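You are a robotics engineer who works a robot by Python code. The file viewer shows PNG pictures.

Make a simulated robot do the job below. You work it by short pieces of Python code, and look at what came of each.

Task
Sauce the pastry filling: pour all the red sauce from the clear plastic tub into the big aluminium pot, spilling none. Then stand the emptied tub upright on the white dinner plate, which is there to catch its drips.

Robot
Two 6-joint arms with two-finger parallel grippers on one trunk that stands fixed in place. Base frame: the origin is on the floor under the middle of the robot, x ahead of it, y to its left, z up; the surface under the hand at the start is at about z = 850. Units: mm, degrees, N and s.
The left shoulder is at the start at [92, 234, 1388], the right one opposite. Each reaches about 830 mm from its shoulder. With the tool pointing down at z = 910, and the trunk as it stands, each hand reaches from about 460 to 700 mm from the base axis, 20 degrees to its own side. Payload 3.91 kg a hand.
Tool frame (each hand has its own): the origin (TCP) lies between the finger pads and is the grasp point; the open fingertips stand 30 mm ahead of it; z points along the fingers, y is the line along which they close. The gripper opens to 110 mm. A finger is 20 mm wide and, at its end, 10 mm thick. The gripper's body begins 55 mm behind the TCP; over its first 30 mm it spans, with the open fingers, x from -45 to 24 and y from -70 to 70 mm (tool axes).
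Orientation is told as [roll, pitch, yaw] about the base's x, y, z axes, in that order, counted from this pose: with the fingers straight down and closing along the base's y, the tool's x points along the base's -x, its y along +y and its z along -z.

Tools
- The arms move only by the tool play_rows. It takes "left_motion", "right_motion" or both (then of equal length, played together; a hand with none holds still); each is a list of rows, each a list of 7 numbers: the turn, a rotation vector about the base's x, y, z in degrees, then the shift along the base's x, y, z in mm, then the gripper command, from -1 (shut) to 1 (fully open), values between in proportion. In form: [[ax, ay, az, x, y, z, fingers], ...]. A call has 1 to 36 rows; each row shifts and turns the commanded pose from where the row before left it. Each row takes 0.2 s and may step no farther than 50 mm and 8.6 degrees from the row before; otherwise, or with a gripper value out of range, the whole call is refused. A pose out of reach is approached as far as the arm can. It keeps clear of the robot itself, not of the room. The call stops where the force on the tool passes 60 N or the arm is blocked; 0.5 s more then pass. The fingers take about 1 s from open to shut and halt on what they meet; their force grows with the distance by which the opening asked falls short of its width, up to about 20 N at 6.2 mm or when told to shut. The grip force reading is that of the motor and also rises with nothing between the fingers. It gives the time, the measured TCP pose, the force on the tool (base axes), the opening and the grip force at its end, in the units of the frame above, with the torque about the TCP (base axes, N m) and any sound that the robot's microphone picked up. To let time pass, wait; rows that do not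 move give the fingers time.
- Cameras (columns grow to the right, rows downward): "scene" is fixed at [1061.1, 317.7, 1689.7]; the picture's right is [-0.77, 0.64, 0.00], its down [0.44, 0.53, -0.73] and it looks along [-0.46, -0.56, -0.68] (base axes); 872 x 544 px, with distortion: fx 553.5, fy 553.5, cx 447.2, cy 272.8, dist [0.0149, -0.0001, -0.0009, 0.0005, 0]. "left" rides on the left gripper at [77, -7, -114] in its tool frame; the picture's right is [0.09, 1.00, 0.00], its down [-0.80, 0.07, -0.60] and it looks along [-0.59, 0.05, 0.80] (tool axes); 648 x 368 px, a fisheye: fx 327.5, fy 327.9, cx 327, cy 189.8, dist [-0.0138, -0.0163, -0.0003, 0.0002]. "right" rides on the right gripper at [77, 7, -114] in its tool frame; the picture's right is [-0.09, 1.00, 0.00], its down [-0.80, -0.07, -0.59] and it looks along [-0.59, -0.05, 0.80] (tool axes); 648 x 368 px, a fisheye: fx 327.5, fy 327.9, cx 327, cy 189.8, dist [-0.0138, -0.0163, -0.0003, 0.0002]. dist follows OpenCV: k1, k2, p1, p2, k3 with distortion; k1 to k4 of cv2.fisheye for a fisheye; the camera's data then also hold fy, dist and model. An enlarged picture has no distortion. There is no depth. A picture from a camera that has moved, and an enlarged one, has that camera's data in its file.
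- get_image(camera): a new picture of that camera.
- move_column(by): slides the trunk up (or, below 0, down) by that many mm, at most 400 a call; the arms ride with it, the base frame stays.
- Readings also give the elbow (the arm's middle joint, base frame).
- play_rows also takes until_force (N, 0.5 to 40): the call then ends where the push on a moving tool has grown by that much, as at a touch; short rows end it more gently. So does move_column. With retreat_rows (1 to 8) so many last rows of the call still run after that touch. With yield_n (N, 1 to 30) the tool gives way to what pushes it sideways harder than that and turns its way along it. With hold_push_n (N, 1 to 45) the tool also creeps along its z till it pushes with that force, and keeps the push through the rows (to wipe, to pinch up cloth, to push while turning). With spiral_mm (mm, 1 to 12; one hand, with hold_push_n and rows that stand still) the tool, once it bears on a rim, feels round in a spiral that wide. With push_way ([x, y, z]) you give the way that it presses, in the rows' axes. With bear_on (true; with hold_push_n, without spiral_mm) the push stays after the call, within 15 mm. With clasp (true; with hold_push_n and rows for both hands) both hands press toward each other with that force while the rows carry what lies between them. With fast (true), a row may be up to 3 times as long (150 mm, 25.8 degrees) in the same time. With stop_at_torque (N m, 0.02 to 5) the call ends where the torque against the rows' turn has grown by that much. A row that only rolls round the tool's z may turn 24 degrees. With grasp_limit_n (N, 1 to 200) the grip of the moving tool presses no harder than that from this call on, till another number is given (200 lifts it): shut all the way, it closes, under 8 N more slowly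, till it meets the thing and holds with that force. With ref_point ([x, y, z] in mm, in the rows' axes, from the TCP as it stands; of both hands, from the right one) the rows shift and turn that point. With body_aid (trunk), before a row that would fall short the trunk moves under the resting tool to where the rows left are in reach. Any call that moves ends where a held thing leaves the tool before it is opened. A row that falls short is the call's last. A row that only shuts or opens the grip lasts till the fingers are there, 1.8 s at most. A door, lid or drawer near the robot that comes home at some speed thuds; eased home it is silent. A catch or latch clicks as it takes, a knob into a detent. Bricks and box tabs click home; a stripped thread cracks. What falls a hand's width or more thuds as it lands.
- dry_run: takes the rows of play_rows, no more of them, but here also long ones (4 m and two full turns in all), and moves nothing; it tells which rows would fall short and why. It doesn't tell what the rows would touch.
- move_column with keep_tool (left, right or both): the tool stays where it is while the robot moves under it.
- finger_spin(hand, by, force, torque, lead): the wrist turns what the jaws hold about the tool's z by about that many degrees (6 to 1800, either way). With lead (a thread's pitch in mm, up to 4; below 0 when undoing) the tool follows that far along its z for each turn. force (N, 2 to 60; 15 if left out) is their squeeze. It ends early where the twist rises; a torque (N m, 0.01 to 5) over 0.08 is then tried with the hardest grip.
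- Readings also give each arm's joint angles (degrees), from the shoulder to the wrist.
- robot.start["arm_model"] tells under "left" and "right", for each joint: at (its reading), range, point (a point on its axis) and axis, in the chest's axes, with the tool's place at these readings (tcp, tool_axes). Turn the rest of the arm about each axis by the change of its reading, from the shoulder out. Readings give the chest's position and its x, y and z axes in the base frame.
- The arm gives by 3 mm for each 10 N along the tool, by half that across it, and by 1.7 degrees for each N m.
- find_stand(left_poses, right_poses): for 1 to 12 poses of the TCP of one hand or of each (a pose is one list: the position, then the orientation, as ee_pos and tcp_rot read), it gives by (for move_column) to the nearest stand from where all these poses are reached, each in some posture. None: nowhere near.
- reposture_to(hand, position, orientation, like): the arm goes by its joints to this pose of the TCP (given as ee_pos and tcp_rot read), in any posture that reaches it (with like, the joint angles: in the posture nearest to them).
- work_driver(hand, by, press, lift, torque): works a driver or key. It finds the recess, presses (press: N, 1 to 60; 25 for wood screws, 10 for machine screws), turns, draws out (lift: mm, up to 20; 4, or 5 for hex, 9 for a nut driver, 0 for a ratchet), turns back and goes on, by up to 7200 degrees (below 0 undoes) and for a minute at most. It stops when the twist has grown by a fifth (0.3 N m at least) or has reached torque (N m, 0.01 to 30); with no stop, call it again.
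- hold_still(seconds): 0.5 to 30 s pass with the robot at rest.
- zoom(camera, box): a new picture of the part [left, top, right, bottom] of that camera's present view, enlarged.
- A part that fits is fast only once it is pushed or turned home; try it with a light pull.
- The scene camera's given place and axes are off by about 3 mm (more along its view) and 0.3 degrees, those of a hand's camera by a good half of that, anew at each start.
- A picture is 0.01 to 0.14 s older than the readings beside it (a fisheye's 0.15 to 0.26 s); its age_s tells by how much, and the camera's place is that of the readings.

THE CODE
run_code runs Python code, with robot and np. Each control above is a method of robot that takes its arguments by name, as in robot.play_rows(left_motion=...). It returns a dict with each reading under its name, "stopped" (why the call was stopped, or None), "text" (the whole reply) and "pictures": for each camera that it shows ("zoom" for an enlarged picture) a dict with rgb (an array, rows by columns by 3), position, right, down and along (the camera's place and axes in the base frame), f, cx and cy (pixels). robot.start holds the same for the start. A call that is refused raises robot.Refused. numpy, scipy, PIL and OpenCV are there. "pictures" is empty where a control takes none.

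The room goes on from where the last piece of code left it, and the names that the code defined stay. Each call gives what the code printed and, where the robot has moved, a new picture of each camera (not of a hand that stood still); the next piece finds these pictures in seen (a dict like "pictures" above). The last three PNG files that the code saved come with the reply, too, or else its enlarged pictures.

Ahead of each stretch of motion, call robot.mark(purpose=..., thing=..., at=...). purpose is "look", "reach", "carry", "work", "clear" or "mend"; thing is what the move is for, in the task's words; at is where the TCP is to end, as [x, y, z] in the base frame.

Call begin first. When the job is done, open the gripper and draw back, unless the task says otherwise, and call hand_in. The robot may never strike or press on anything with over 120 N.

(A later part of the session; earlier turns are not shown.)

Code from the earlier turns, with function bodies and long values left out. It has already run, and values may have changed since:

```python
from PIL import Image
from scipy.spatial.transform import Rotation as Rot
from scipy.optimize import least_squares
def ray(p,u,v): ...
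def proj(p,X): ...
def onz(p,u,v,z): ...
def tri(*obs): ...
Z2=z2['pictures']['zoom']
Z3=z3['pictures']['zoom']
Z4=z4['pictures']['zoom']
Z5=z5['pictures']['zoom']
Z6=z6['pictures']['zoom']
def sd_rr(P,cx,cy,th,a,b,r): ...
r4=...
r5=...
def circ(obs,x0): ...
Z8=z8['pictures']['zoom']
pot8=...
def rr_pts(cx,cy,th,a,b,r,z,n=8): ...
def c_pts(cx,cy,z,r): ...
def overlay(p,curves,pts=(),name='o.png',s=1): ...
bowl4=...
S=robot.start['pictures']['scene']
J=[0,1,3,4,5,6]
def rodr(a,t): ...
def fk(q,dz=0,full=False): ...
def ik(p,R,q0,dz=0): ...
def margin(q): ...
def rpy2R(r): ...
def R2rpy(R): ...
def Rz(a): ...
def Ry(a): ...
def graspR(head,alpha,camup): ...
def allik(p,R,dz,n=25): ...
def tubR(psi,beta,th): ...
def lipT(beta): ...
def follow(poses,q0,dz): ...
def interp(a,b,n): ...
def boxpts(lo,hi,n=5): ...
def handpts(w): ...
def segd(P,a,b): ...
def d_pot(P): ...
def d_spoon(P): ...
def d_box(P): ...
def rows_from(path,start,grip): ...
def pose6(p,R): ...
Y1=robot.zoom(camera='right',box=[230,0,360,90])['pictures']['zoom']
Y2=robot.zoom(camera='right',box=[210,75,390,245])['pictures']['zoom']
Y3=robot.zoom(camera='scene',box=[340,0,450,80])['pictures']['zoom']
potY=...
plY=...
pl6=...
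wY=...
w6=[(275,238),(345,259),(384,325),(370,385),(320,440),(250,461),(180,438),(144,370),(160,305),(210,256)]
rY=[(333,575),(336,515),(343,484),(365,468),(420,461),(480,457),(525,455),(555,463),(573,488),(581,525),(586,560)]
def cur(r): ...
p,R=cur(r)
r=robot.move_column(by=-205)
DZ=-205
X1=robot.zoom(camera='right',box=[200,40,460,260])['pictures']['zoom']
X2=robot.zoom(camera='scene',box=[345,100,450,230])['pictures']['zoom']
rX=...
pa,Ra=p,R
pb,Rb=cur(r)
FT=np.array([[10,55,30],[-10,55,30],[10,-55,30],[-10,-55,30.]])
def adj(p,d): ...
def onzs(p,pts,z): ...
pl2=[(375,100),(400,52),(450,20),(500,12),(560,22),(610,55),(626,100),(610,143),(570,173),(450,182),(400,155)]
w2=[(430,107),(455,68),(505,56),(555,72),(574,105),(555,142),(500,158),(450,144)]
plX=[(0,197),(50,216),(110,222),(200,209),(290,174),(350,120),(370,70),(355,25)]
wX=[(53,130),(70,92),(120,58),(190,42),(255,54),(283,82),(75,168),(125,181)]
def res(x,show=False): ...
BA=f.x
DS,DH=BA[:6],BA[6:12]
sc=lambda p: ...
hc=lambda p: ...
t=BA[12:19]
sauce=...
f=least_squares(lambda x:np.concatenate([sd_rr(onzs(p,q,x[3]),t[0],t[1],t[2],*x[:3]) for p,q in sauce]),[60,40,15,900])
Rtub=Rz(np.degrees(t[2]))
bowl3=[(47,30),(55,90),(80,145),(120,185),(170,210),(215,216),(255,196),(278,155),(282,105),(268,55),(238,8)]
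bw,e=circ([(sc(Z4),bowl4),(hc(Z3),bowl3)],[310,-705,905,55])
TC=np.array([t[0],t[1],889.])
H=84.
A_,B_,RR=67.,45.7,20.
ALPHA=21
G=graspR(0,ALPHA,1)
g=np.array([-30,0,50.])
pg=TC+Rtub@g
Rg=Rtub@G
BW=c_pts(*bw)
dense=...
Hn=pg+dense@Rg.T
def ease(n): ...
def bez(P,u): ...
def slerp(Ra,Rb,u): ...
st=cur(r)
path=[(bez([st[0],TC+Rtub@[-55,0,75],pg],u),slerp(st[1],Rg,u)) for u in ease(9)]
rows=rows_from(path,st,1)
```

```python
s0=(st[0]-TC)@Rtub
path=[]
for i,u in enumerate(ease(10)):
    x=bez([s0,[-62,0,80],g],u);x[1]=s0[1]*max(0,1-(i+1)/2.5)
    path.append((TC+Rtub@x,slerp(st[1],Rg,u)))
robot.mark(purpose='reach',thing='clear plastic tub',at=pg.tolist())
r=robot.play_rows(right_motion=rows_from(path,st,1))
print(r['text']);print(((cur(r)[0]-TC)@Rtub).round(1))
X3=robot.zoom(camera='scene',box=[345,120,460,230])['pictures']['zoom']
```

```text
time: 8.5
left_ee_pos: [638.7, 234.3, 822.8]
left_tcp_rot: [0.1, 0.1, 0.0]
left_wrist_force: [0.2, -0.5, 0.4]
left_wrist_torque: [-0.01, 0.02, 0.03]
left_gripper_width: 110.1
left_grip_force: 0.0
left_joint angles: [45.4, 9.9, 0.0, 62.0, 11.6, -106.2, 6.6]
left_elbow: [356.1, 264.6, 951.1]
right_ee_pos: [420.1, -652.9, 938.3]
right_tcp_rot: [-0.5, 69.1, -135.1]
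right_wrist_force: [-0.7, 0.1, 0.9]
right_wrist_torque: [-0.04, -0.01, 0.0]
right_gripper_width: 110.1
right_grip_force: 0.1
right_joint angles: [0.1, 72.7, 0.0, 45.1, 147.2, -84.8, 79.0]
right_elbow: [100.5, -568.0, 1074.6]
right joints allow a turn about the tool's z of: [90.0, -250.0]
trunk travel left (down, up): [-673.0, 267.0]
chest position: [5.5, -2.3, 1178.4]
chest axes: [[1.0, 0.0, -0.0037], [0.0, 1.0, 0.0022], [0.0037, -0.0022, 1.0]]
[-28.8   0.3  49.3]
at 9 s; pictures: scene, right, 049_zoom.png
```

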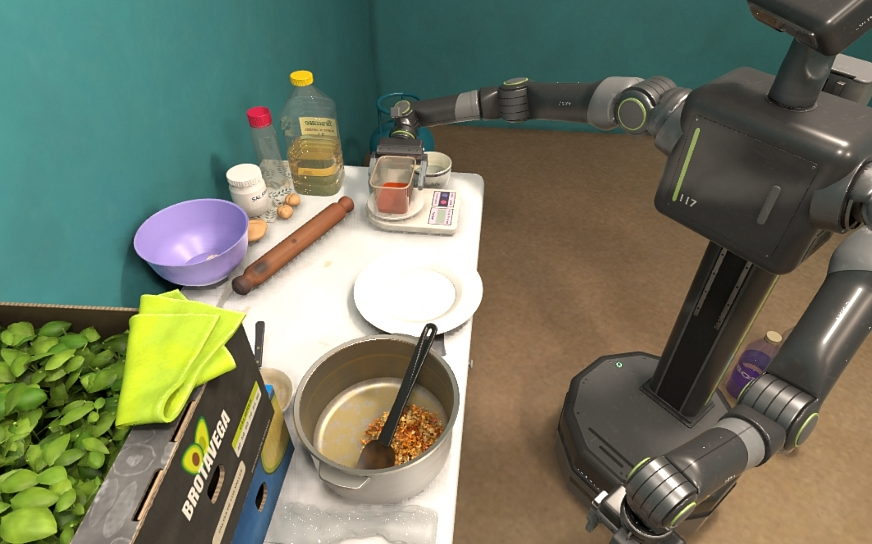

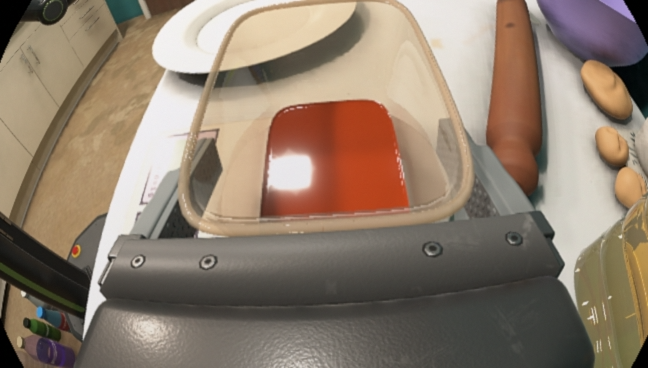

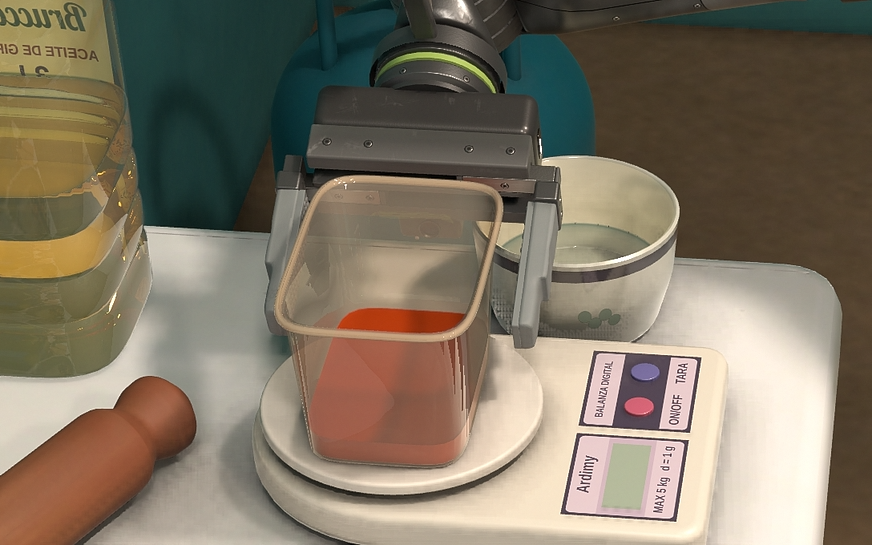

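```python
before=seen['right']
robot.mark(purpose='reach',thing='clear plastic tub',at=pg.tolist())
r=robot.play_rows(right_motion=[[0,0,0,0,0,0,v] for v in (0.7,0.5,0.3,-1)])
print(r['text'])
```

```text
time: 10.3
left_ee_pos: [638.7, 234.4, 822.7]
left_tcp_rot: [0.1, 0.1, 0.0]
left_wrist_force: [1.3, -0.7, -0.5]
left_mean force: [0.08, -0.02, 0.02]
left_wrist_torque: [0.0, 0.0, 0.03]
left_gripper_width: 110.1
left_grip_force: 0.1
left_joint angles: [45.4, 9.8, 0.0, 61.9, 11.6, -106.2, 6.6]
left_elbow: [356.1, 264.6, 951.1]
right_ee_pos: [420.6, -652.7, 938.8]
right_tcp_rot: [-0.6, 69.1, -135.1]
right_wrist_force: [-0.4, 0.4, 2.0]
right_mean force: [0.22, 0.32, 1.19]
right_wrist_torque: [-0.06, -0.03, 0.05]
right_gripper_width: 87.3
right_grip_force: 19.9
right_joint angles: [0.5, 72.6, 0.0, 44.8, 147.0, -85.1, 79.1]
right_elbow: [102.9, -567.1, 1073.1]
right joints allow a turn about the tool's z of: [90.0, -250.0]
trunk travel left (down, up): [-673.0, 267.0]
chest position: [5.4, -1.8, 1178.4]
chest axes: [[1.0, 0.0, -0.0036], [0.0, 1.0, 0.0018], [0.0036, -0.0018, 1.0]]
at 10 s; pictures: scene, right
```

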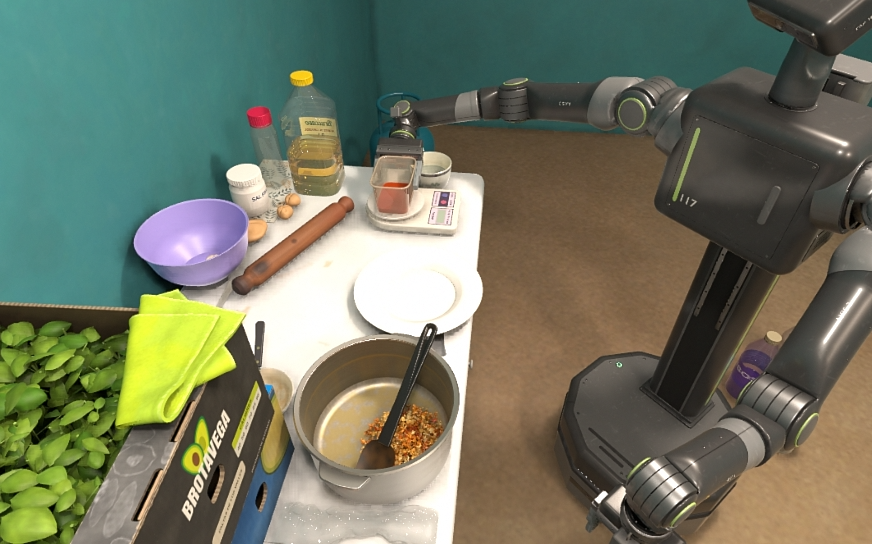

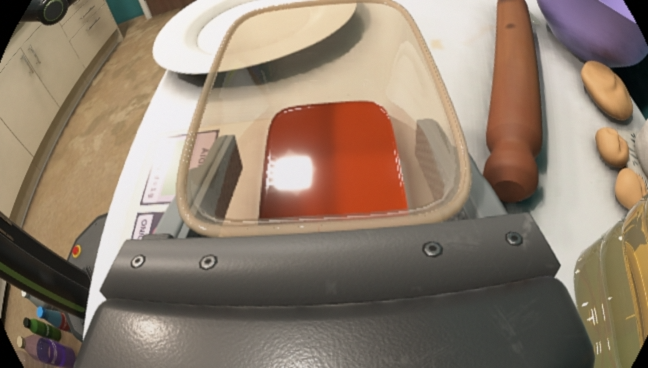

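```python
gripped=seen['right']
st=cur(r);g=(st[0]-TC)@Rtub;G=Rtub.T@st[1]
POT=np.array([824,-133,972.]);SP=[[845,-105,894],[678,-178,1002]]
TUBP=np.concatenate([rr_pts(0,0,0,A_+2.5-12*(1-u),B_+2.5-10*(1-u),RR,H*u,5) for u in np.linspace(0,1,7)])
PSI,BETA=38,55
from scipy.interpolate import PchipInterpolator
zl=PchipInterpolator([0,30,55,75,95,135],[1095,1072,1036,1012,1000,1000])
def pour(th):
    R=tubR(PSI,BETA,th);L=np.array([828,-162,float(zl(th))]);return L+R@(g-lipT(BETA)),R@G
def check(path,q,every=1):
    for i,(p,R) in enumerate(path):
        q,e=ik(p,R,q,DZ);Rb_=R@G.T;o=p-Rb_@g
        T=o+TUBP@Rb_.T;Hn=p+handpts(87)@R.T
        if i%every==0 or i==len(path)-1: print(i,p.round(),q.round(),round(e,1),'tub',round(d_pot(T)),round(d_spoon(T)),round(d_box(T)),'low',round(T[:,2].min()),'hand',round(d_pot(Hn)),round(d_spoon(Hn)))
    return q
def qnow(r): return np.array(r['right_joint angles'])[J]
plift=st[0]+[6,10,50]
lift=[(bez([st[0],st[0]+[0,0,30],plift],u),st[1]) for u in ease(6)]
P0=pour(0)
carry=[(bez([plift,plift+[25,40,85],P0[0]+[-150,-170,5],P0[0]],u),slerp(st[1],P0[1],u)) for u in ease(20)]
q=check(lift+carry,qnow(r),2);check([pour(a) for a in range(10,131,10)],q)
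print(robot.dry_run(right_motion=rows_from(lift[1::2]+carry+[pour(a) for a in range(10,131,10)],st,-1))['text'])
robot.mark(purpose='carry',thing='clear plastic tub',at=P0[0].tolist())
r=robot.play_rows(right_motion=rows_from(lift,st,-1))
def show(r): print(r['stopped'],*[l for l in r['text'].split('\n') if not l.startswith(('left','chest','trunk'))],sep='\n')
show(r)
```

```text
0 [ 421. -653.  943.] [  2.  72.  44. 146. -86.  80.] 0.0 tub 431 427 599 low 893 hand 495 488
2 [ 422. -650.  966.] [ -1.  75.  48. 149. -84.  82.] 0.0 tub 429 424 596 low 916 hand 492 483
4 [ 426. -644.  986.] [ -3.  78.  52. 153. -81.  83.] 0.0 tub 423 417 589 low 936 hand 485 475
6 [ 427. -642.  991.] [ -4.  79.  53. 153. -80.  84.] 0.0 tub 421 415 587 low 941 hand 483 472
8 [ 433. -634. 1003.] [ -6.  81.  57. 156. -77.  85.] 0.0 tub 413 406 577 low 953 hand 473 462
10 [ 449. -614. 1022.] [ -8.  84.  63. 159. -71.  87.] 0.0 tub 391 383 552 low 972 hand 449 436
12 [ 481. -578. 1041.] [ -5.  84.  71. 156. -63.  94.] 0.0 tub 346 340 505 low 991 hand 403 389
14 [ 530. -526. 1054.] [  6.  78.  79. 140. -57. 109.] 0.0 tub 278 276 435 low 1004 hand 335 320
16 [ 591. -461. 1061.] [ 20.  66.  83. 116. -56. 128.] 0.0 tub 192 199 347 low 1012 hand 251 237
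18 [ 655. -392. 1064.] [ 32.  52.  82.  94. -60. 139.] 0.0 tub 103 128 255 low 1014 hand 163 153
20 [ 713. -329. 1063.] [ 41.  40.  76.  79. -62. 143.] 0.0 tub 42 89 172 low 1013 hand 93 89
22 [ 758. -280. 1062.] [ 48.  31.  69.  70. -61. 142.] 0.0 tub 40 77 110 low 1012 hand 70 72
24 [ 782. -252. 1061.] [ 52.  27.  63.  66. -60. 141.] 0.0 tub 39 71 77 low 1011 hand 70 70
25 [ 785. -249. 1061.] [ 53.  27.  62.  66. -60. 141.] 0.0 tub 39 70 73 low 1011 hand 69 68
0 [ 786. -253. 1070.] [ 55.  27.  64.  57. -64. 140.] 0.0 tub 44 82 73 low 1009 hand 75 76
1 [ 786. -255. 1078.] [ 56.  26.  66.  48. -69. 138.] 0.0 tub 45 91 73 low 1007 hand 71 81
2 [ 786. -254. 1084.] [ 58.  24.  67.  40. -73. 135.] 0.0 tub 44 99 72 low 1005 hand 67 83
3 [ 786. -251. 1087.] [ 59.  22.  69.  30. -76. 131.] 0.0 tub 38 99 72 low 1002 hand 62 83
4 [ 785. -245. 1086.] [ 60.  19.  70.  21. -79. 127.] 0.0 tub 30 94 72 low 998 hand 55 76
5 [ 785. -236. 1085.] [ 60.  15.  71.  10. -81. 122.] 0.0 tub 27 87 73 low 998 hand 51 68
6 [ 784. -225. 1084.] [ 60.  11.  72.  -0. -82. 116.] 0.0 tub 27 79 75 low 999 hand 48 59
7 [ 784. -213. 1085.] [ 61.   7.  71. -11. -81. 111.] 0.0 tub 33 72 77 low 1005 hand 50 53
8 [ 783. -199. 1085.] [ 61.   3.  70. -21. -80. 106.] 0.0 tub 41 67 79 low 998 hand 53 48
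9 [ 782. -183. 1089.] [ 61.  -1.  69. -32. -77. 102.] 0.0 tub 53 65 81 low 997 hand 61 48
10 [ 781. -168. 1091.] [ 61.  -4.  66. -42. -74.  98.] 0.0 tub 64 63 83 low 997 hand 69 50
11 [ 780. -152. 1090.] [ 60.  -8.  63. -53. -71.  96.] 0.0 tub 74 61 86 low 997 hand 67 50
12 [ 780. -137. 1086.] [ 59. -11.  60. -63. -67.  95.] 0.0 tub 76 59 89 low 998 hand 46 50
every row is in reach
None
time: 12.7
right_ee_pos: [424.4, -640.5, 988.9]
right_tcp_rot: [0.4, 68.9, -134.3]
right_wrist_force: [0.4, -0.3, -1.2]
right_wrist_torque: [-0.02, -0.01, 0.0]
right_gripper_width: 87.3
right_grip_force: 19.5
right_joint angles: [-7.1, 80.3, 0.0, 55.4, 156.6, -78.5, 81.9]
right_elbow: [78.6, -580.5, 1118.6]
right joints allow a turn about the tool's z of: [90.0, -250.0]
at 13 s; pictures: scene, right
```

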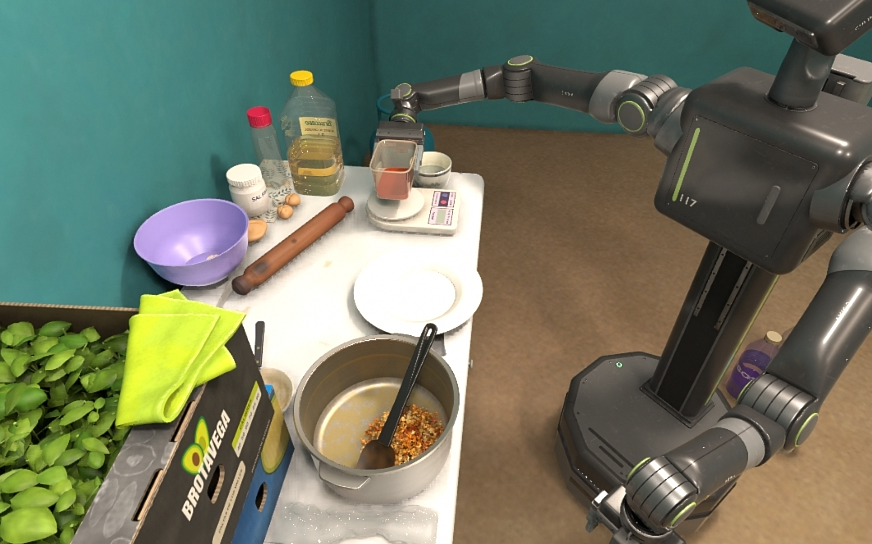

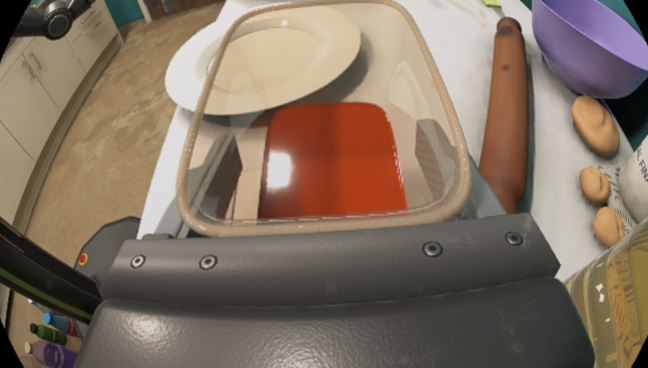

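```python
st=cur(r)
N=26;carry=[]
for i,u in enumerate(ease(N)):
    w=np.clip((i+1-17)/(N-17),0,1);th=32*w*w*(3-2*w)
    Pp=pour(th)
    p=bez([st[0],st[0]+[75,80,25],P0[0]+[-160,-175,12],P0[0]],u)+(Pp[0]-P0[0])
    carry.append((p,Pp[1]@P0[1].T@slerp(st[1],P0[1],u)))
check(carry,qnow(r),2)
rows=rows_from(carry,st,-1)
dr=robot.dry_run(right_motion=rows)['text'];print(dr,np.linalg.norm(np.array(rows)[:,3:6],axis=1).max())
```

```text
0 [ 425. -639.  989.] [ -5.  79.  54. 155. -79.  83.] 0.0 tub 420 413 586 low 939 hand 482 471
2 [ 433. -631.  992.] [ -6.  80.  57. 155. -77.  84.] 0.0 tub 410 402 575 low 942 hand 471 460
4 [ 448. -616.  997.] [ -6.  80.  61. 155. -73.  86.] 0.0 tub 389 382 554 low 947 hand 449 438
6 [ 469. -592. 1005.] [ -4.  80.  66. 153. -67.  90.] 0.0 tub 359 352 523 low 955 hand 417 406
8 [ 498. -561. 1015.] [ -0.  78.  72. 147. -62.  97.] 0.0 tub 319 313 481 low 965 hand 376 364
10 [ 533. -524. 1027.] [  6.  74.  77. 137. -57. 108.] 0.0 tub 270 268 431 low 977 hand 326 314
12 [ 573. -480. 1039.] [ 15.  68.  81. 122. -56. 120.] 0.0 tub 214 217 373 low 989 hand 269 258
14 [ 617. -433. 1049.] [ 24.  60.  82. 106. -57. 132.] 0.0 tub 152 165 310 low 999 hand 210 199
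16 [ 661. -385. 1057.] [ 32.  50.  81.  92. -60. 139.] 0.0 tub 92 120 246 low 1007 hand 152 143
18 [ 703. -341. 1065.] [ 40.  42.  78.  77. -64. 142.] 0.0 tub 48 97 186 low 1010 hand 103 100
20 [ 740. -304. 1075.] [ 48.  35.  75.  62. -69. 141.] 0.0 tub 38 94 134 low 1010 hand 74 82
22 [ 768. -274. 1082.] [ 54.  28.  71.  48. -72. 138.] 0.0 tub 39 97 95 low 1007 hand 67 82
24 [ 784. -256. 1085.] [ 58.  25.  68.  39. -74. 135.] 0.0 tub 43 100 75 low 1005 hand 66 83
25 [ 786. -254. 1085.] [ 58.  24.  68.  38. -74. 134.] 0.0 tub 43 100 72 low 1005 hand 66 83
every row is in reach 33.150919165622625
at 13 s; pictures: scene
```

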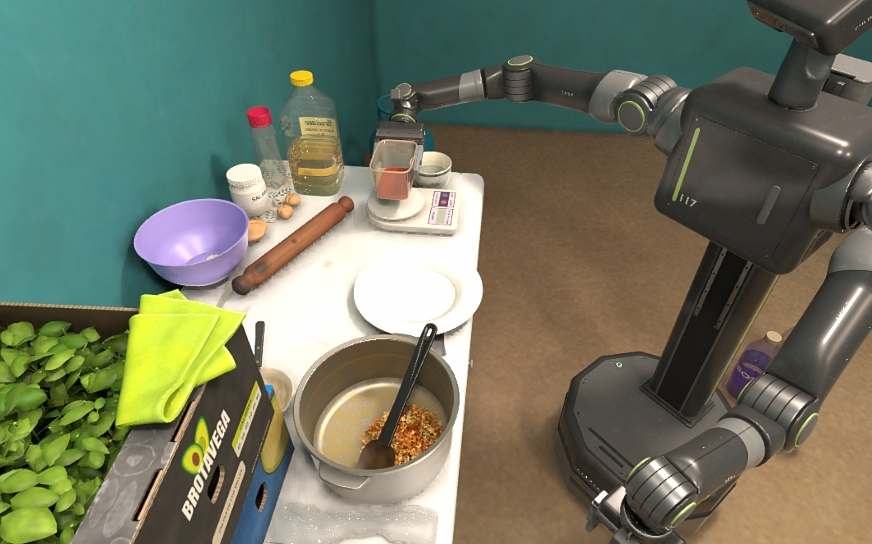

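```python
robot.mark(purpose='carry',thing='clear plastic tub',at=carry[-1][0].tolist())
r=robot.play_rows(right_motion=rows);show(r)
def tubpose(r):
    p,R=cur(r);Rb_=R@G.T;return p-Rb_@g,Rb_
o,Rb_=tubpose(r);L=o+Rb_@lipT(BETA);print('lip',L.round(1),'tilt',np.degrees(np.arccos(Rb_[2,2])))
W=robot.zoom(camera='scene',box=[250,240,500,510])['pictures']['zoom']
RIM=rr_pts(0,0,0,A_,B_,RR,H-1)
curves=[o+RIM@Rb_.T,c_pts(*BA[25:]),np.linspace(L,[L[0],L[1],856],10),np.linspace(*np.array(SP),10)]
overlay(sc(W),curves,name='a.png')
overlay(hc(robot.get_image(camera='right')['pictures']['right']),curves,name='b.png',s=2)
```

```text
None
time: 18.3
right_ee_pos: [786.0, -255.4, 1086.8]
right_tcp_rot: [36.1, 43.0, -110.9]
right_wrist_force: [-0.2, 0.4, -1.3]
right_wrist_torque: [-0.02, 0.08, -0.03]
right_gripper_width: 87.3
right_grip_force: 20.2
right_joint angles: [57.9, 24.4, 0.0, 69.8, 37.8, -74.9, 135.1]
right_elbow: [396.6, -332.1, 1040.3]
right joints allow a turn about the tool's z of: [30.0, -300.0]
lip [ 828.4 -163.7 1070.8] tilt 32.18738045174982
at 18 s; pictures: scene, right, a.png, b.png
```

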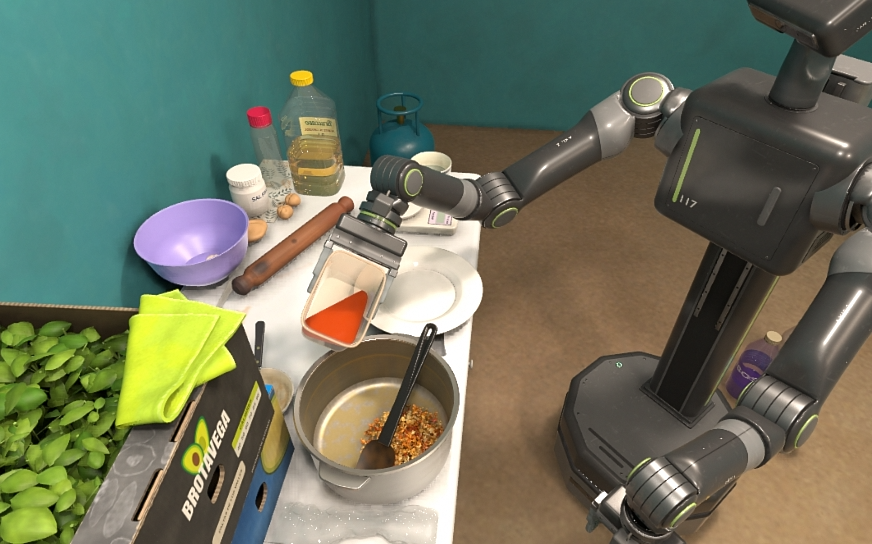

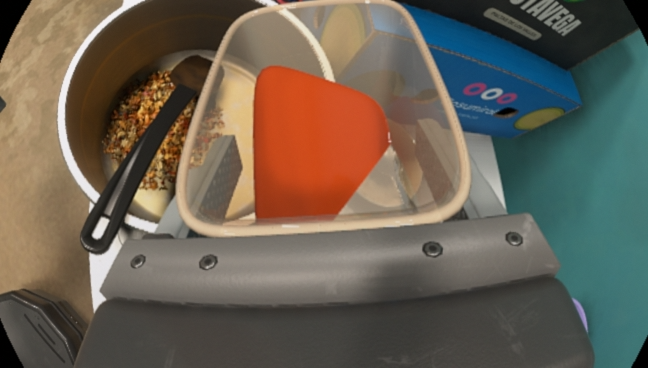

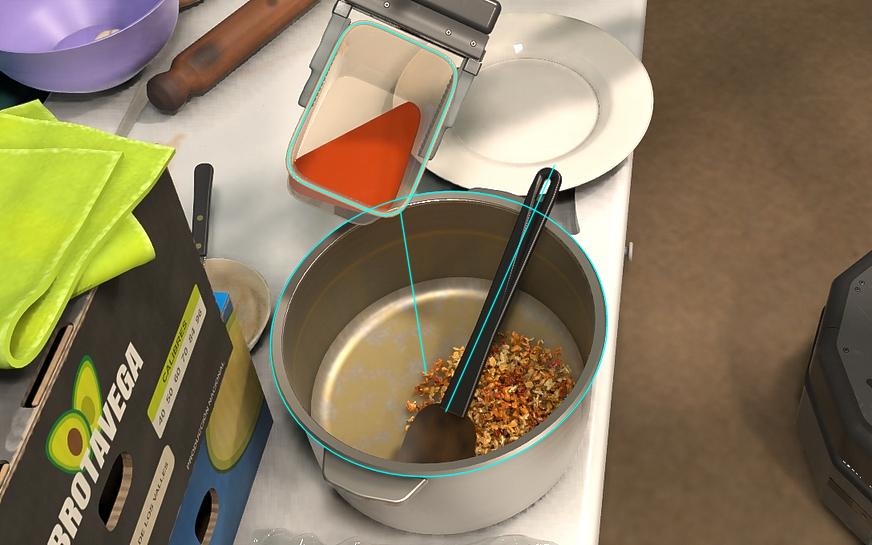

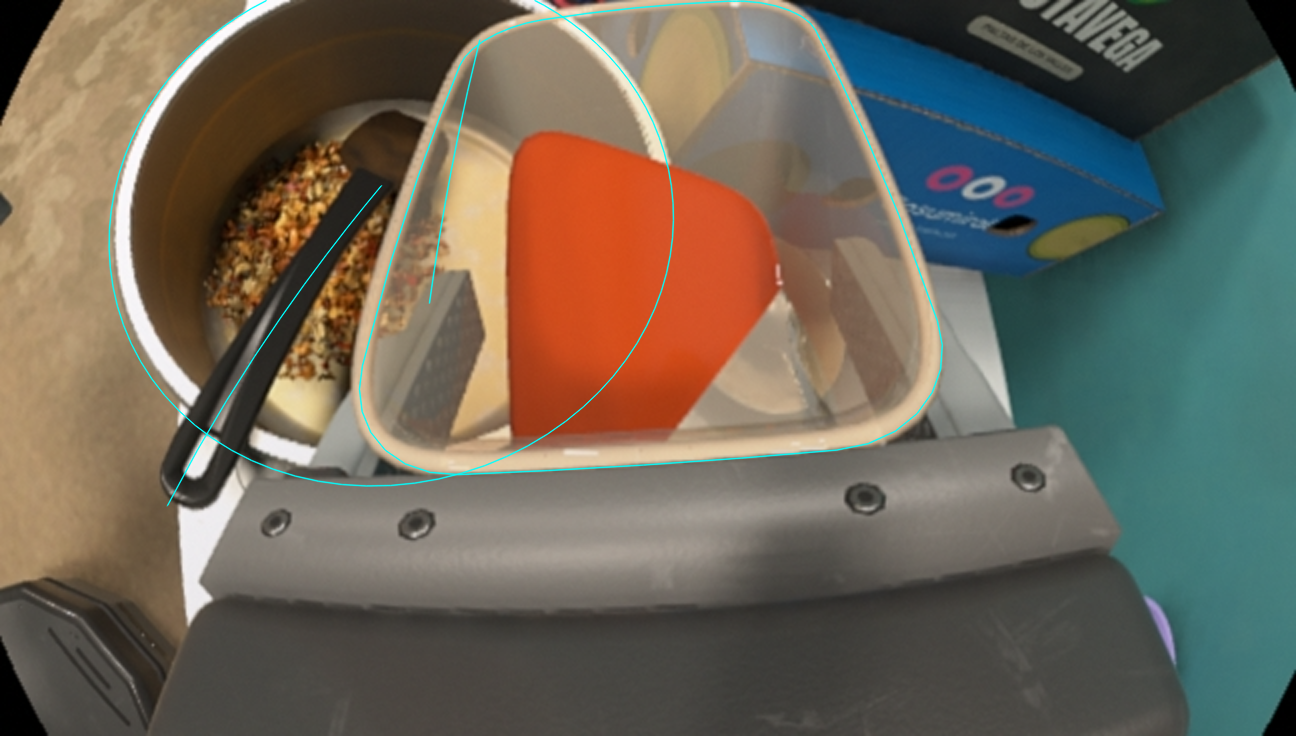

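```python
st=cur(r)
prof=PchipInterpolator([0,1,6,25,33,35],[32,34.5,53,92,120,123])
path=[pour(float(prof(i))) for i in range(1,36)]
rows=rows_from(path,st,-1)
dr=robot.dry_run(right_motion=rows)['text'];print(dr)
if 'every row' in dr:
    robot.mark(purpose='work',thing='red sauce from the clear plastic tub into the big aluminium pot',at=path[-1][0].tolist())
    r=robot.play_rows(right_motion=rows);show(r)
    W=robot.zoom(camera='scene',box=[270,270,490,510])['pictures']['zoom']
```

```text
every row is in reach
None
time: 26.4
right_ee_pos: [781.2, -148.3, 1088.5]
right_tcp_rot: [69.1, -42.5, -110.2]
right_wrist_force: [0.3, 0.0, -0.4]
right_wrist_torque: [0.04, 0.0, 0.02]
right_gripper_width: 86.7
right_grip_force: 18.9
right_joint angles: [59.3, -8.8, 0.0, 64.5, -55.4, -70.3, 94.3]
right_elbow: [382.6, -137.0, 1009.1]
right joints allow a turn about the tool's z of: [70.0, -260.0]
at 27 s; pictures: scene, right, 064_zoom.png
```

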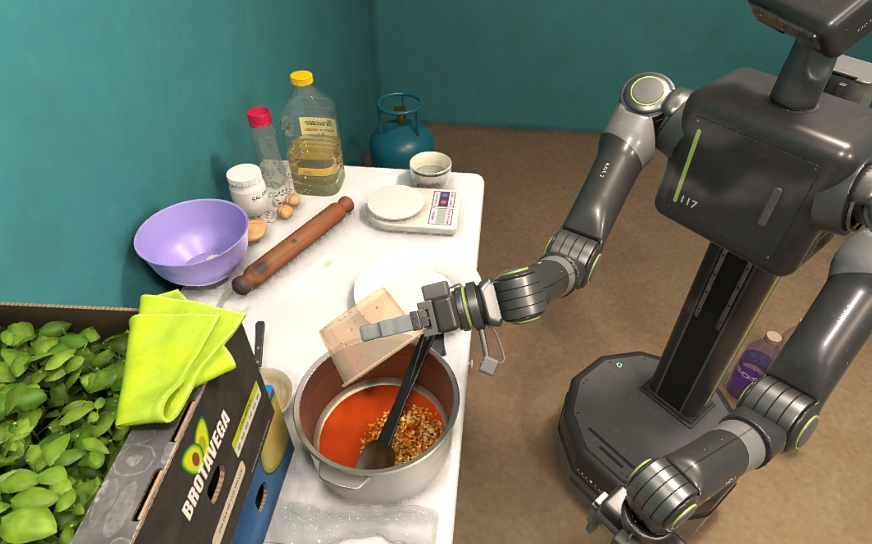

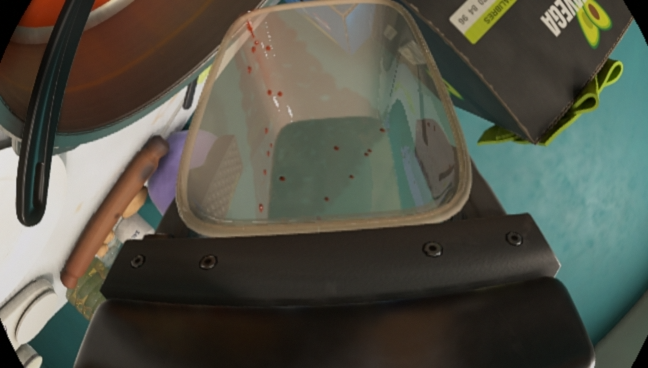

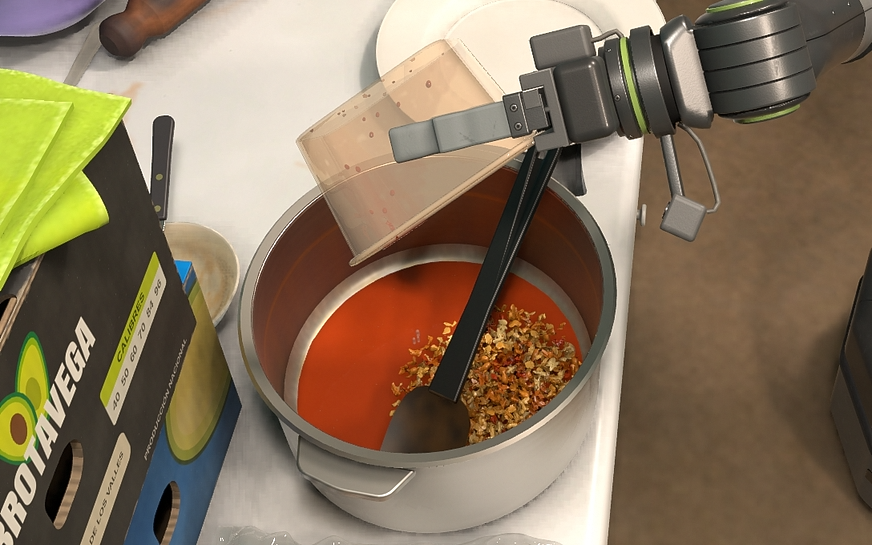

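```python
robot.mark(purpose='work',thing='red sauce from the clear plastic tub into the big aluminium pot',at=cur(r)[0].tolist())
r=robot.hold_still(seconds=2.5);show(r)
W=robot.zoom(camera='right',box=[150,0,480,240])['pictures']['zoom']
o,Rb_=tubpose(r);overlay(hc(W),[o+RIM@Rb_.T],name='a.png',s=1.5)
```

```text
None
time: 29.3
right_ee_pos: [781.2, -148.3, 1088.6]
right_tcp_rot: [69.1, -42.5, -110.2]
right_wrist_force: [0.1, -0.6, -1.1]
right_mean force: [0.03, -0.19, -0.45]
right_wrist_torque: [0.06, -0.01, 0.02]
right_gripper_width: 86.7
right_grip_force: 18.3
right_joint angles: [59.3, -8.8, 0.0, 64.5, -55.5, -70.4, 94.3]
right_elbow: [382.6, -137.0, 1009.1]
at 29 s; pictures: scene, a.png
```

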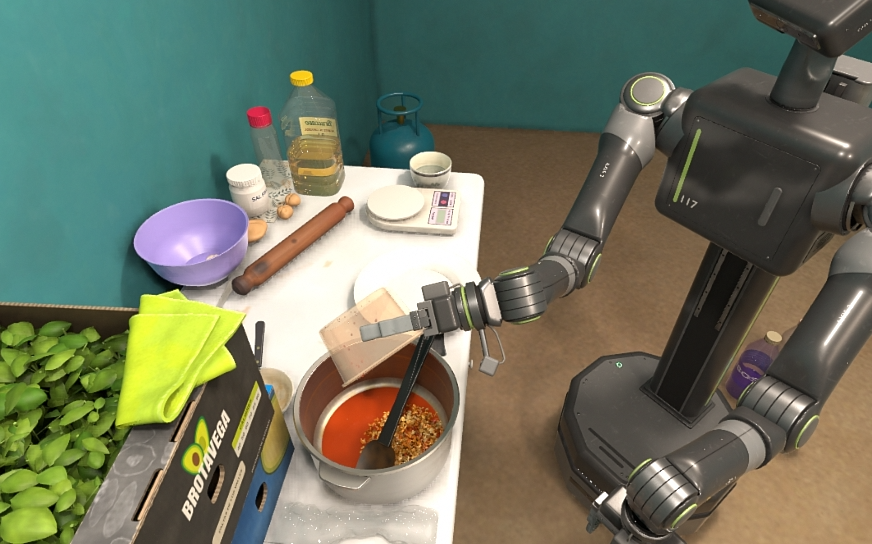

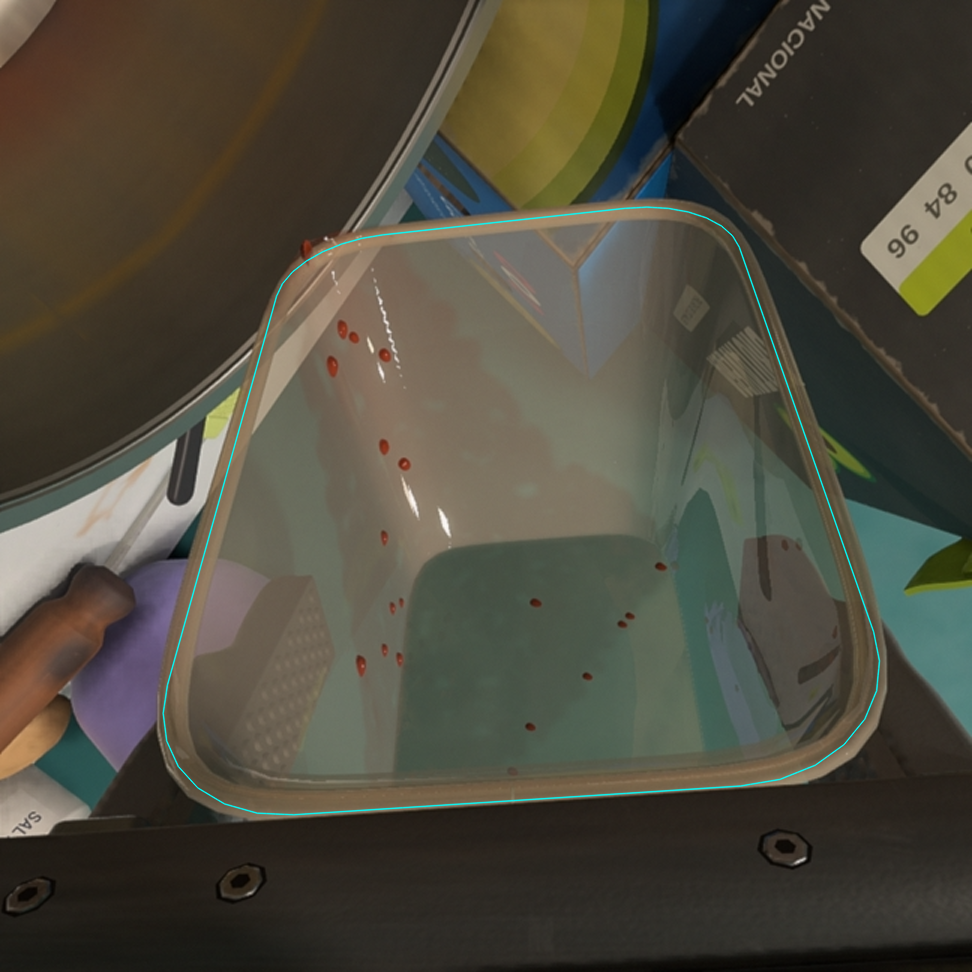

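```python
st=cur(r)
PL=np.array([574.5,-363,856.]);Rp=Rz(45);pp=PL+Rp@g;Rpl=Rp@G
pab=pp+[0,0,14]
N=35;path=[]
thp=PchipInterpolator([0,1,3,14,17,19],[123,120,106,19,3,0])
for i in range(1,N+1):
    th=float(thp(min(i,19)));Pp=pour(th)
    w=np.clip((i-12)/(N-12),0,1);u=w*w*(3-2*w)
    p=bez([P0[0],P0[0]+[-150,-95,5],pab+[0,0,150],pab],u)+(Pp[0]-P0[0])
    path.append((p,Pp[1]@P0[1].T@slerp(P0[1],Rpl,u)))
q=check(path,qnow(r),2);print(fk(q,DZ,True)[2].round())
rows=rows_from(path,st,-1);a=np.array(rows)
print(np.linalg.norm(a[:,:3],axis=1).max(),np.linalg.norm(a[:,3:6],axis=1).max())
hd=tri((sc(Z8),480,52),(hc(Y1),330,345));print('handle',hd)
print('handle clearance',min(segd((p-R@G.T@g)+TUBP@(R@G.T).T,[700,-225,960],[735,-258,960]).min() for p,R in path))
print(robot.dry_run(right_motion=rows)['text'])
```

```text
0 [ 780. -152. 1090.] [ 60.  -8.  63. -53. -71.  96.] 0.0 tub 74 61 86 low 997 hand 67 50
2 [ 782. -174. 1090.] [ 61.  -3.  67. -38. -76.  99.] 0.0 tub 60 64 82 low 997 hand 66 49
4 [ 783. -198. 1085.] [ 61.   3.  70. -22. -80. 106.] 0.0 tub 42 66 79 low 998 hand 53 48
6 [ 784. -221. 1084.] [ 60.  10.  72.  -4. -82. 114.] 0.0 tub 29 77 76 low 1001 hand 48 57
8 [ 785. -239. 1085.] [ 60.  17.  71.  14. -80. 123.] 0.0 tub 27 90 72 low 998 hand 52 71
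10 [ 786. -251. 1087.] [ 59.  22.  69.  30. -76. 131.] 0.0 tub 37 99 72 low 1002 hand 61 83
12 [ 783. -257. 1082.] [ 57.  25.  68.  44. -71. 136.] 0.0 tub 45 95 75 low 1006 hand 68 81
14 [ 765. -267. 1073.] [ 52.  29.  70.  57. -67. 141.] 0.0 tub 42 81 96 low 1009 hand 69 72
16 [ 734. -282. 1065.] [ 45.  33.  76.  68. -64. 145.] 0.0 tub 41 67 132 low 1012 hand 72 60
18 [ 696. -304. 1062.] [ 39.  39.  83.  75. -62. 148.] 0.0 tub 41 59 176 low 1013 hand 90 66
20 [ 657. -327. 1060.] [ 32.  45.  90.  82. -60. 149.] 0.0 tub 56 64 220 low 1010 hand 122 93
22 [ 622. -347. 1052.] [ 26.  51.  94.  89. -57. 147.] 0.0 tub 86 81 261 low 1002 hand 154 124
24 [ 593. -363. 1036.] [ 19.  56.  97.  96. -53. 143.] 0.0 tub 113 101 293 low 986 hand 180 149
26 [ 573. -373. 1013.] [ 14.  58.  97. 102. -50. 137.] 0.0 tub 132 114 316 low 963 hand 195 168
28 [ 561. -380.  983.] [ 10.  57.  96. 105. -49. 131.] 0.0 tub 141 121 329 low 933 hand 204 182
30 [ 556. -382.  953.] [  8.  54.  94. 106. -50. 125.] 0.0 tub 142 126 335 low 903 hand 209 194
32 [ 555. -383.  929.] [  8.  52.  91. 106. -51. 121.] 0.0 tub 142 132 336 low 879 hand 210 203
34 [ 554. -383.  920.] [  8.  51.  90. 106. -51. 120.] 0.0 tub 143 135 336 low 870 hand 210 207
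[[  80. -164. 1178.]
 [  83. -234. 1179.]
 [ 140. -504.  962.]
 [ 234. -516.  962.]
 [ 429. -509.  988.]
 [ 466. -473.  968.]]
8.541092993387547 22.958370684701663
handle (array([ 724.6, -232.7,  954.5]), [5.0, 5.0])
handle clearance 51.63417110063053
every row is in reach
at 29 s; pictures: scene
```

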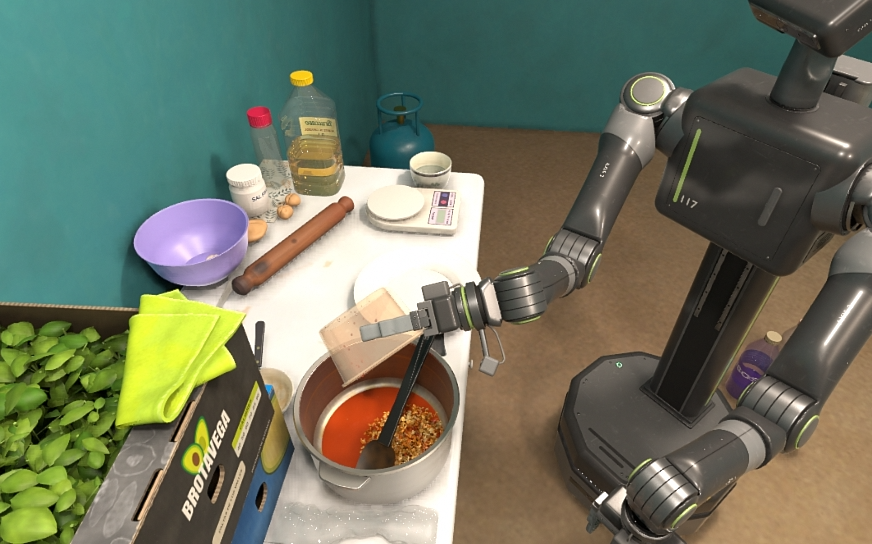

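```python
robot.mark(purpose='carry',thing='emptied tub to the white dinner plate',at=pp.tolist())
r=robot.play_rows(right_motion=rows);show(r)
o,Rb_=tubpose(r);print('bottom',o.round(1),'tilt',np.degrees(np.arccos(Rb_[2,2])))
W=robot.zoom(camera='scene',box=[330,170,520,345])['pictures']['zoom']
overlay(sc(W),[o+RIM@Rb_.T,o+rr_pts(0,0,0,56,37.5,15,0)@Rb_.T],name='a.png')
```

```text
None
time: 37.1
right_ee_pos: [554.8, -383.5, 920.6]
right_tcp_rot: [-0.6, 69.2, -135.5]
right_wrist_force: [0.9, -0.1, -0.4]
right_wrist_torque: [-0.01, 0.01, -0.01]
right_gripper_width: 86.7
right_grip_force: 18.8
right_joint angles: [6.8, 51.4, 0.0, 91.7, 106.3, -50.0, 120.2]
right_elbow: [136.0, -507.6, 962.3]
right joints allow a turn about the tool's z of: [50.0, -290.0]
bottom [ 575.  -363.5  870.8] tilt 0.10000000000384421
at 37 s; pictures: scene, right, a.png
```

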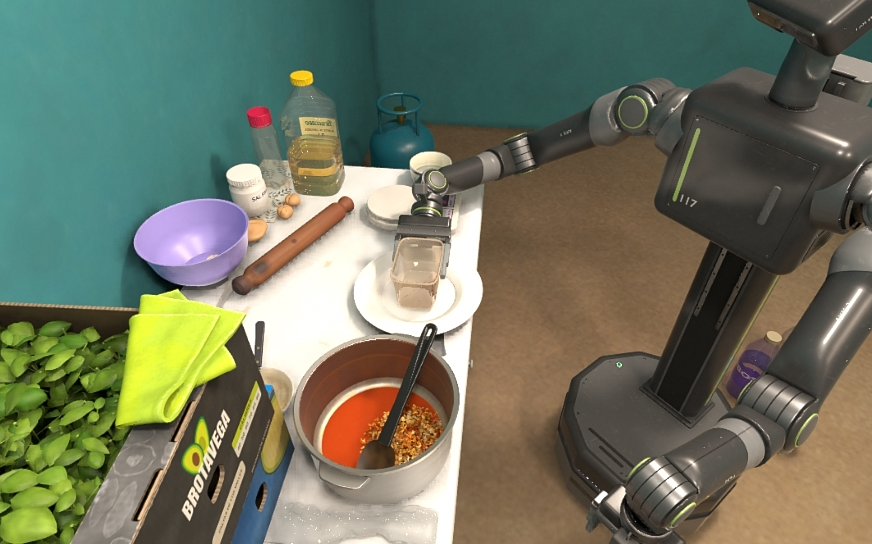

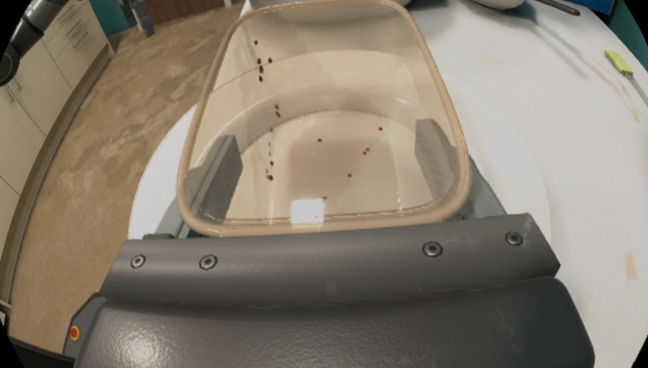

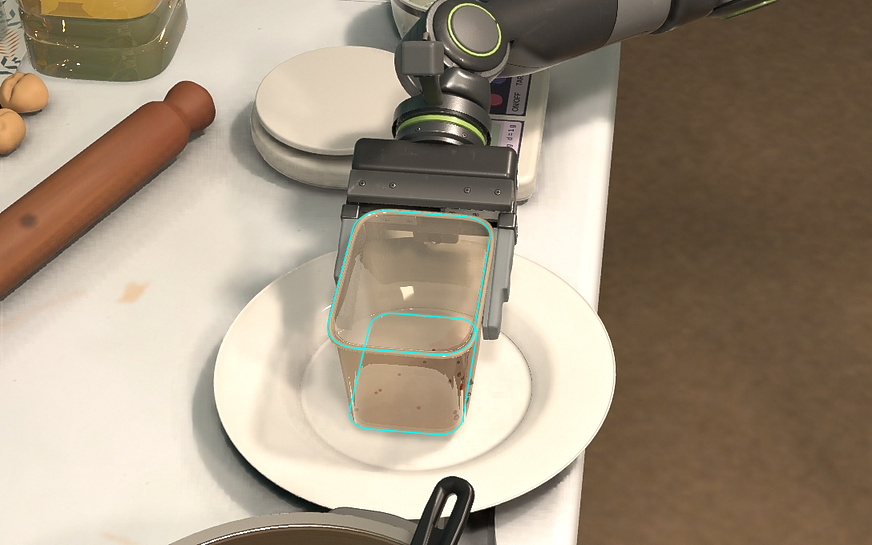

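```python
robot.mark(purpose='carry',thing='emptied tub to the white dinner plate',at=pp.tolist())
r=robot.play_rows(right_motion=[[0,0,0,0,0,-d,-1] for d in (3,3,3,2,1.5,1.5,1.5,1.5,1.5,1.5,1.5,1.5)],until_force=2.5);show(r)
o,Rb_=tubpose(r);print('bottom',o.round(1),'tilt',np.degrees(np.arccos(min(1,Rb_[2,2]))))
W=robot.zoom(camera='scene',box=[330,170,520,345])['pictures']['zoom']
```

```text
stopped in row 8 (right hand): the force on the tool changed by as much as was asked; the commanded pose now lies on the row's line, as far along as the tool got
time: 39.1
right_ee_pos: [554.0, -382.4, 906.4]
right_tcp_rot: [-0.7, 69.2, -135.6]
right_wrist_force: [0.3, -0.1, 0.8]
right_wrist_torque: [-0.03, -0.01, 0.07]
right_gripper_width: 86.7
right_grip_force: 18.5
right_joint angles: [6.8, 49.8, 0.0, 90.2, 106.0, -50.5, 118.2]
right_elbow: [133.8, -498.4, 956.7]
right joints allow a turn about the tool's z of: [50.0, -290.0]
stopped in row 8 (right hand): the force on the tool changed by as much as was asked; the commanded pose now lies on the row's line, as far along as the tool got
bottom [ 574.2 -362.4  856.6] tilt 0.10614519223610011
at 39 s; pictures: scene, right, 075_zoom.png
```

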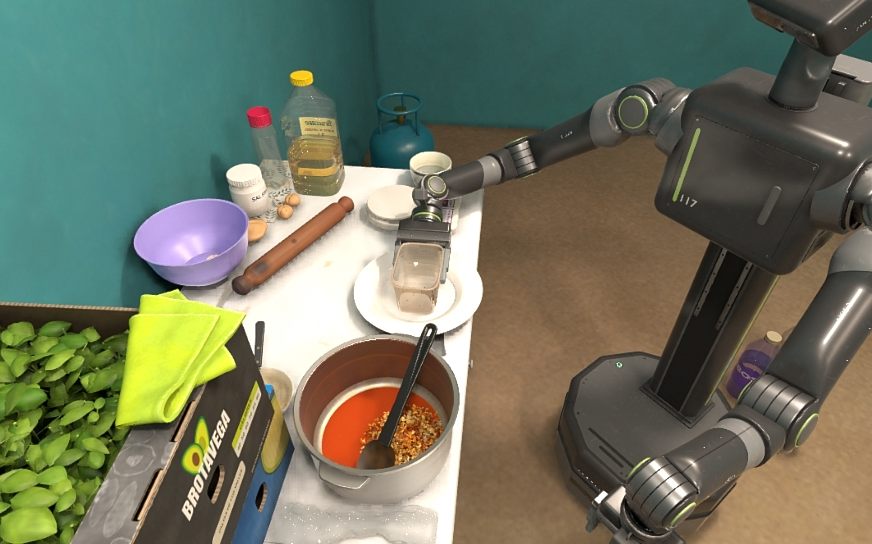

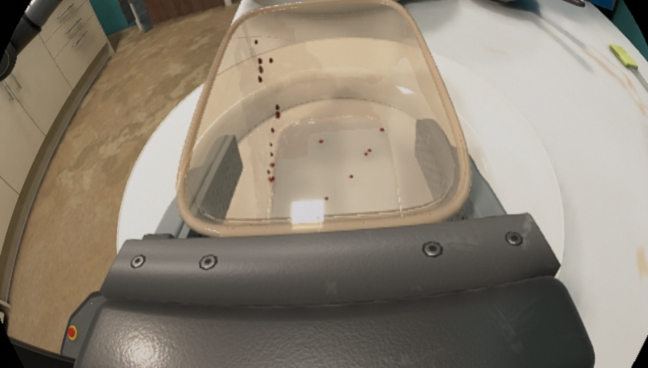

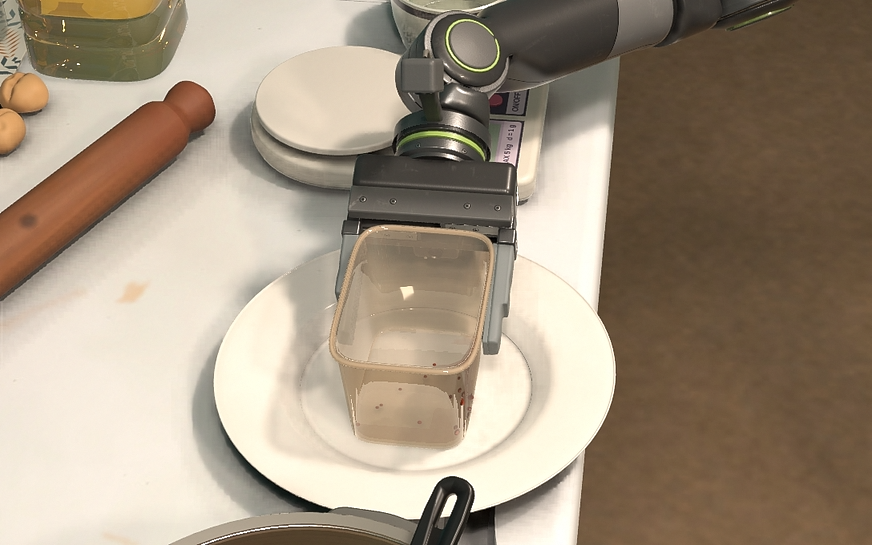

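```python
st=cur(r);e1=Rb_[:,0]*[1,1,0]
pe=st[0]-75*e1+[0,0,135]
path=[(bez([st[0],st[0]-58*e1+[0,0,40],pe],u),st[1]) for u in ease(9)]
rows=[[0,0,0,0,0,0,1]]+rows_from(path,st,1)
print(follow(path,qnow(r),DZ).round())
dr=robot.dry_run(right_motion=rows)['text'];print(dr)
if 'every row' in dr:
    robot.mark(purpose='clear',thing='emptied tub',at=pe.tolist())
    r=robot.play_rows(right_motion=rows[:1]);print(r['right_gripper_width'],r['stopped'])
    if r['right_gripper_width']>107:
        r=robot.play_rows(right_motion=rows[1:]);show(r)
    W=robot.zoom(camera='scene',box=[330,170,520,345])
    W2=robot.zoom(camera='scene',box=[270,240,500,520])
    a=robot.get_image(camera='scene')['pictures']['scene']['rgb'].astype(int)
    Image.fromarray(np.clip(np.abs(a-S['rgb'].astype(int))*3,0,255).astype(np.uint8)).save('diff.png')
    Image.fromarray(W['pictures']['zoom']['rgb']).save('a.png');Image.fromarray(W2['pictures']['zoom']['rgb']).save('b.png')
```

```text
[[  7.  50.  89. 107. -51. 117.]
 [  6.  52.  90. 109. -50. 117.]
 [  4.  56.  92. 113. -49. 117.]
 [  2.  61.  94. 118. -47. 117.]
 [ -0.  66.  96. 124. -45. 116.]
 [ -2.  72.  97. 130. -43. 115.]
 [ -4.  77.  98. 136. -42. 113.]
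 [ -5.  81.  99. 141. -40. 111.]
 [ -5.  83.  99. 144. -40. 110.]]
every row is in reach
109.9 None
None
time: 42.2
right_ee_pos: [502.2, -433.6, 1040.5]
right_tcp_rot: [-1.0, 69.2, -135.9]
right_wrist_force: [0.4, 0.5, 0.2]
right_wrist_torque: [-0.03, 0.0, -0.02]
right_gripper_width: 109.9
right_grip_force: 0.0
right_joint angles: [-6.2, 83.6, 0.0, 100.3, 145.0, -38.7, 109.5]
right_elbow: [84.9, -582.2, 1139.4]
right joints allow a turn about the tool's z of: [60.0, -280.0]
at 42 s; pictures: scene, right, diff.png, a.png, b.png
```

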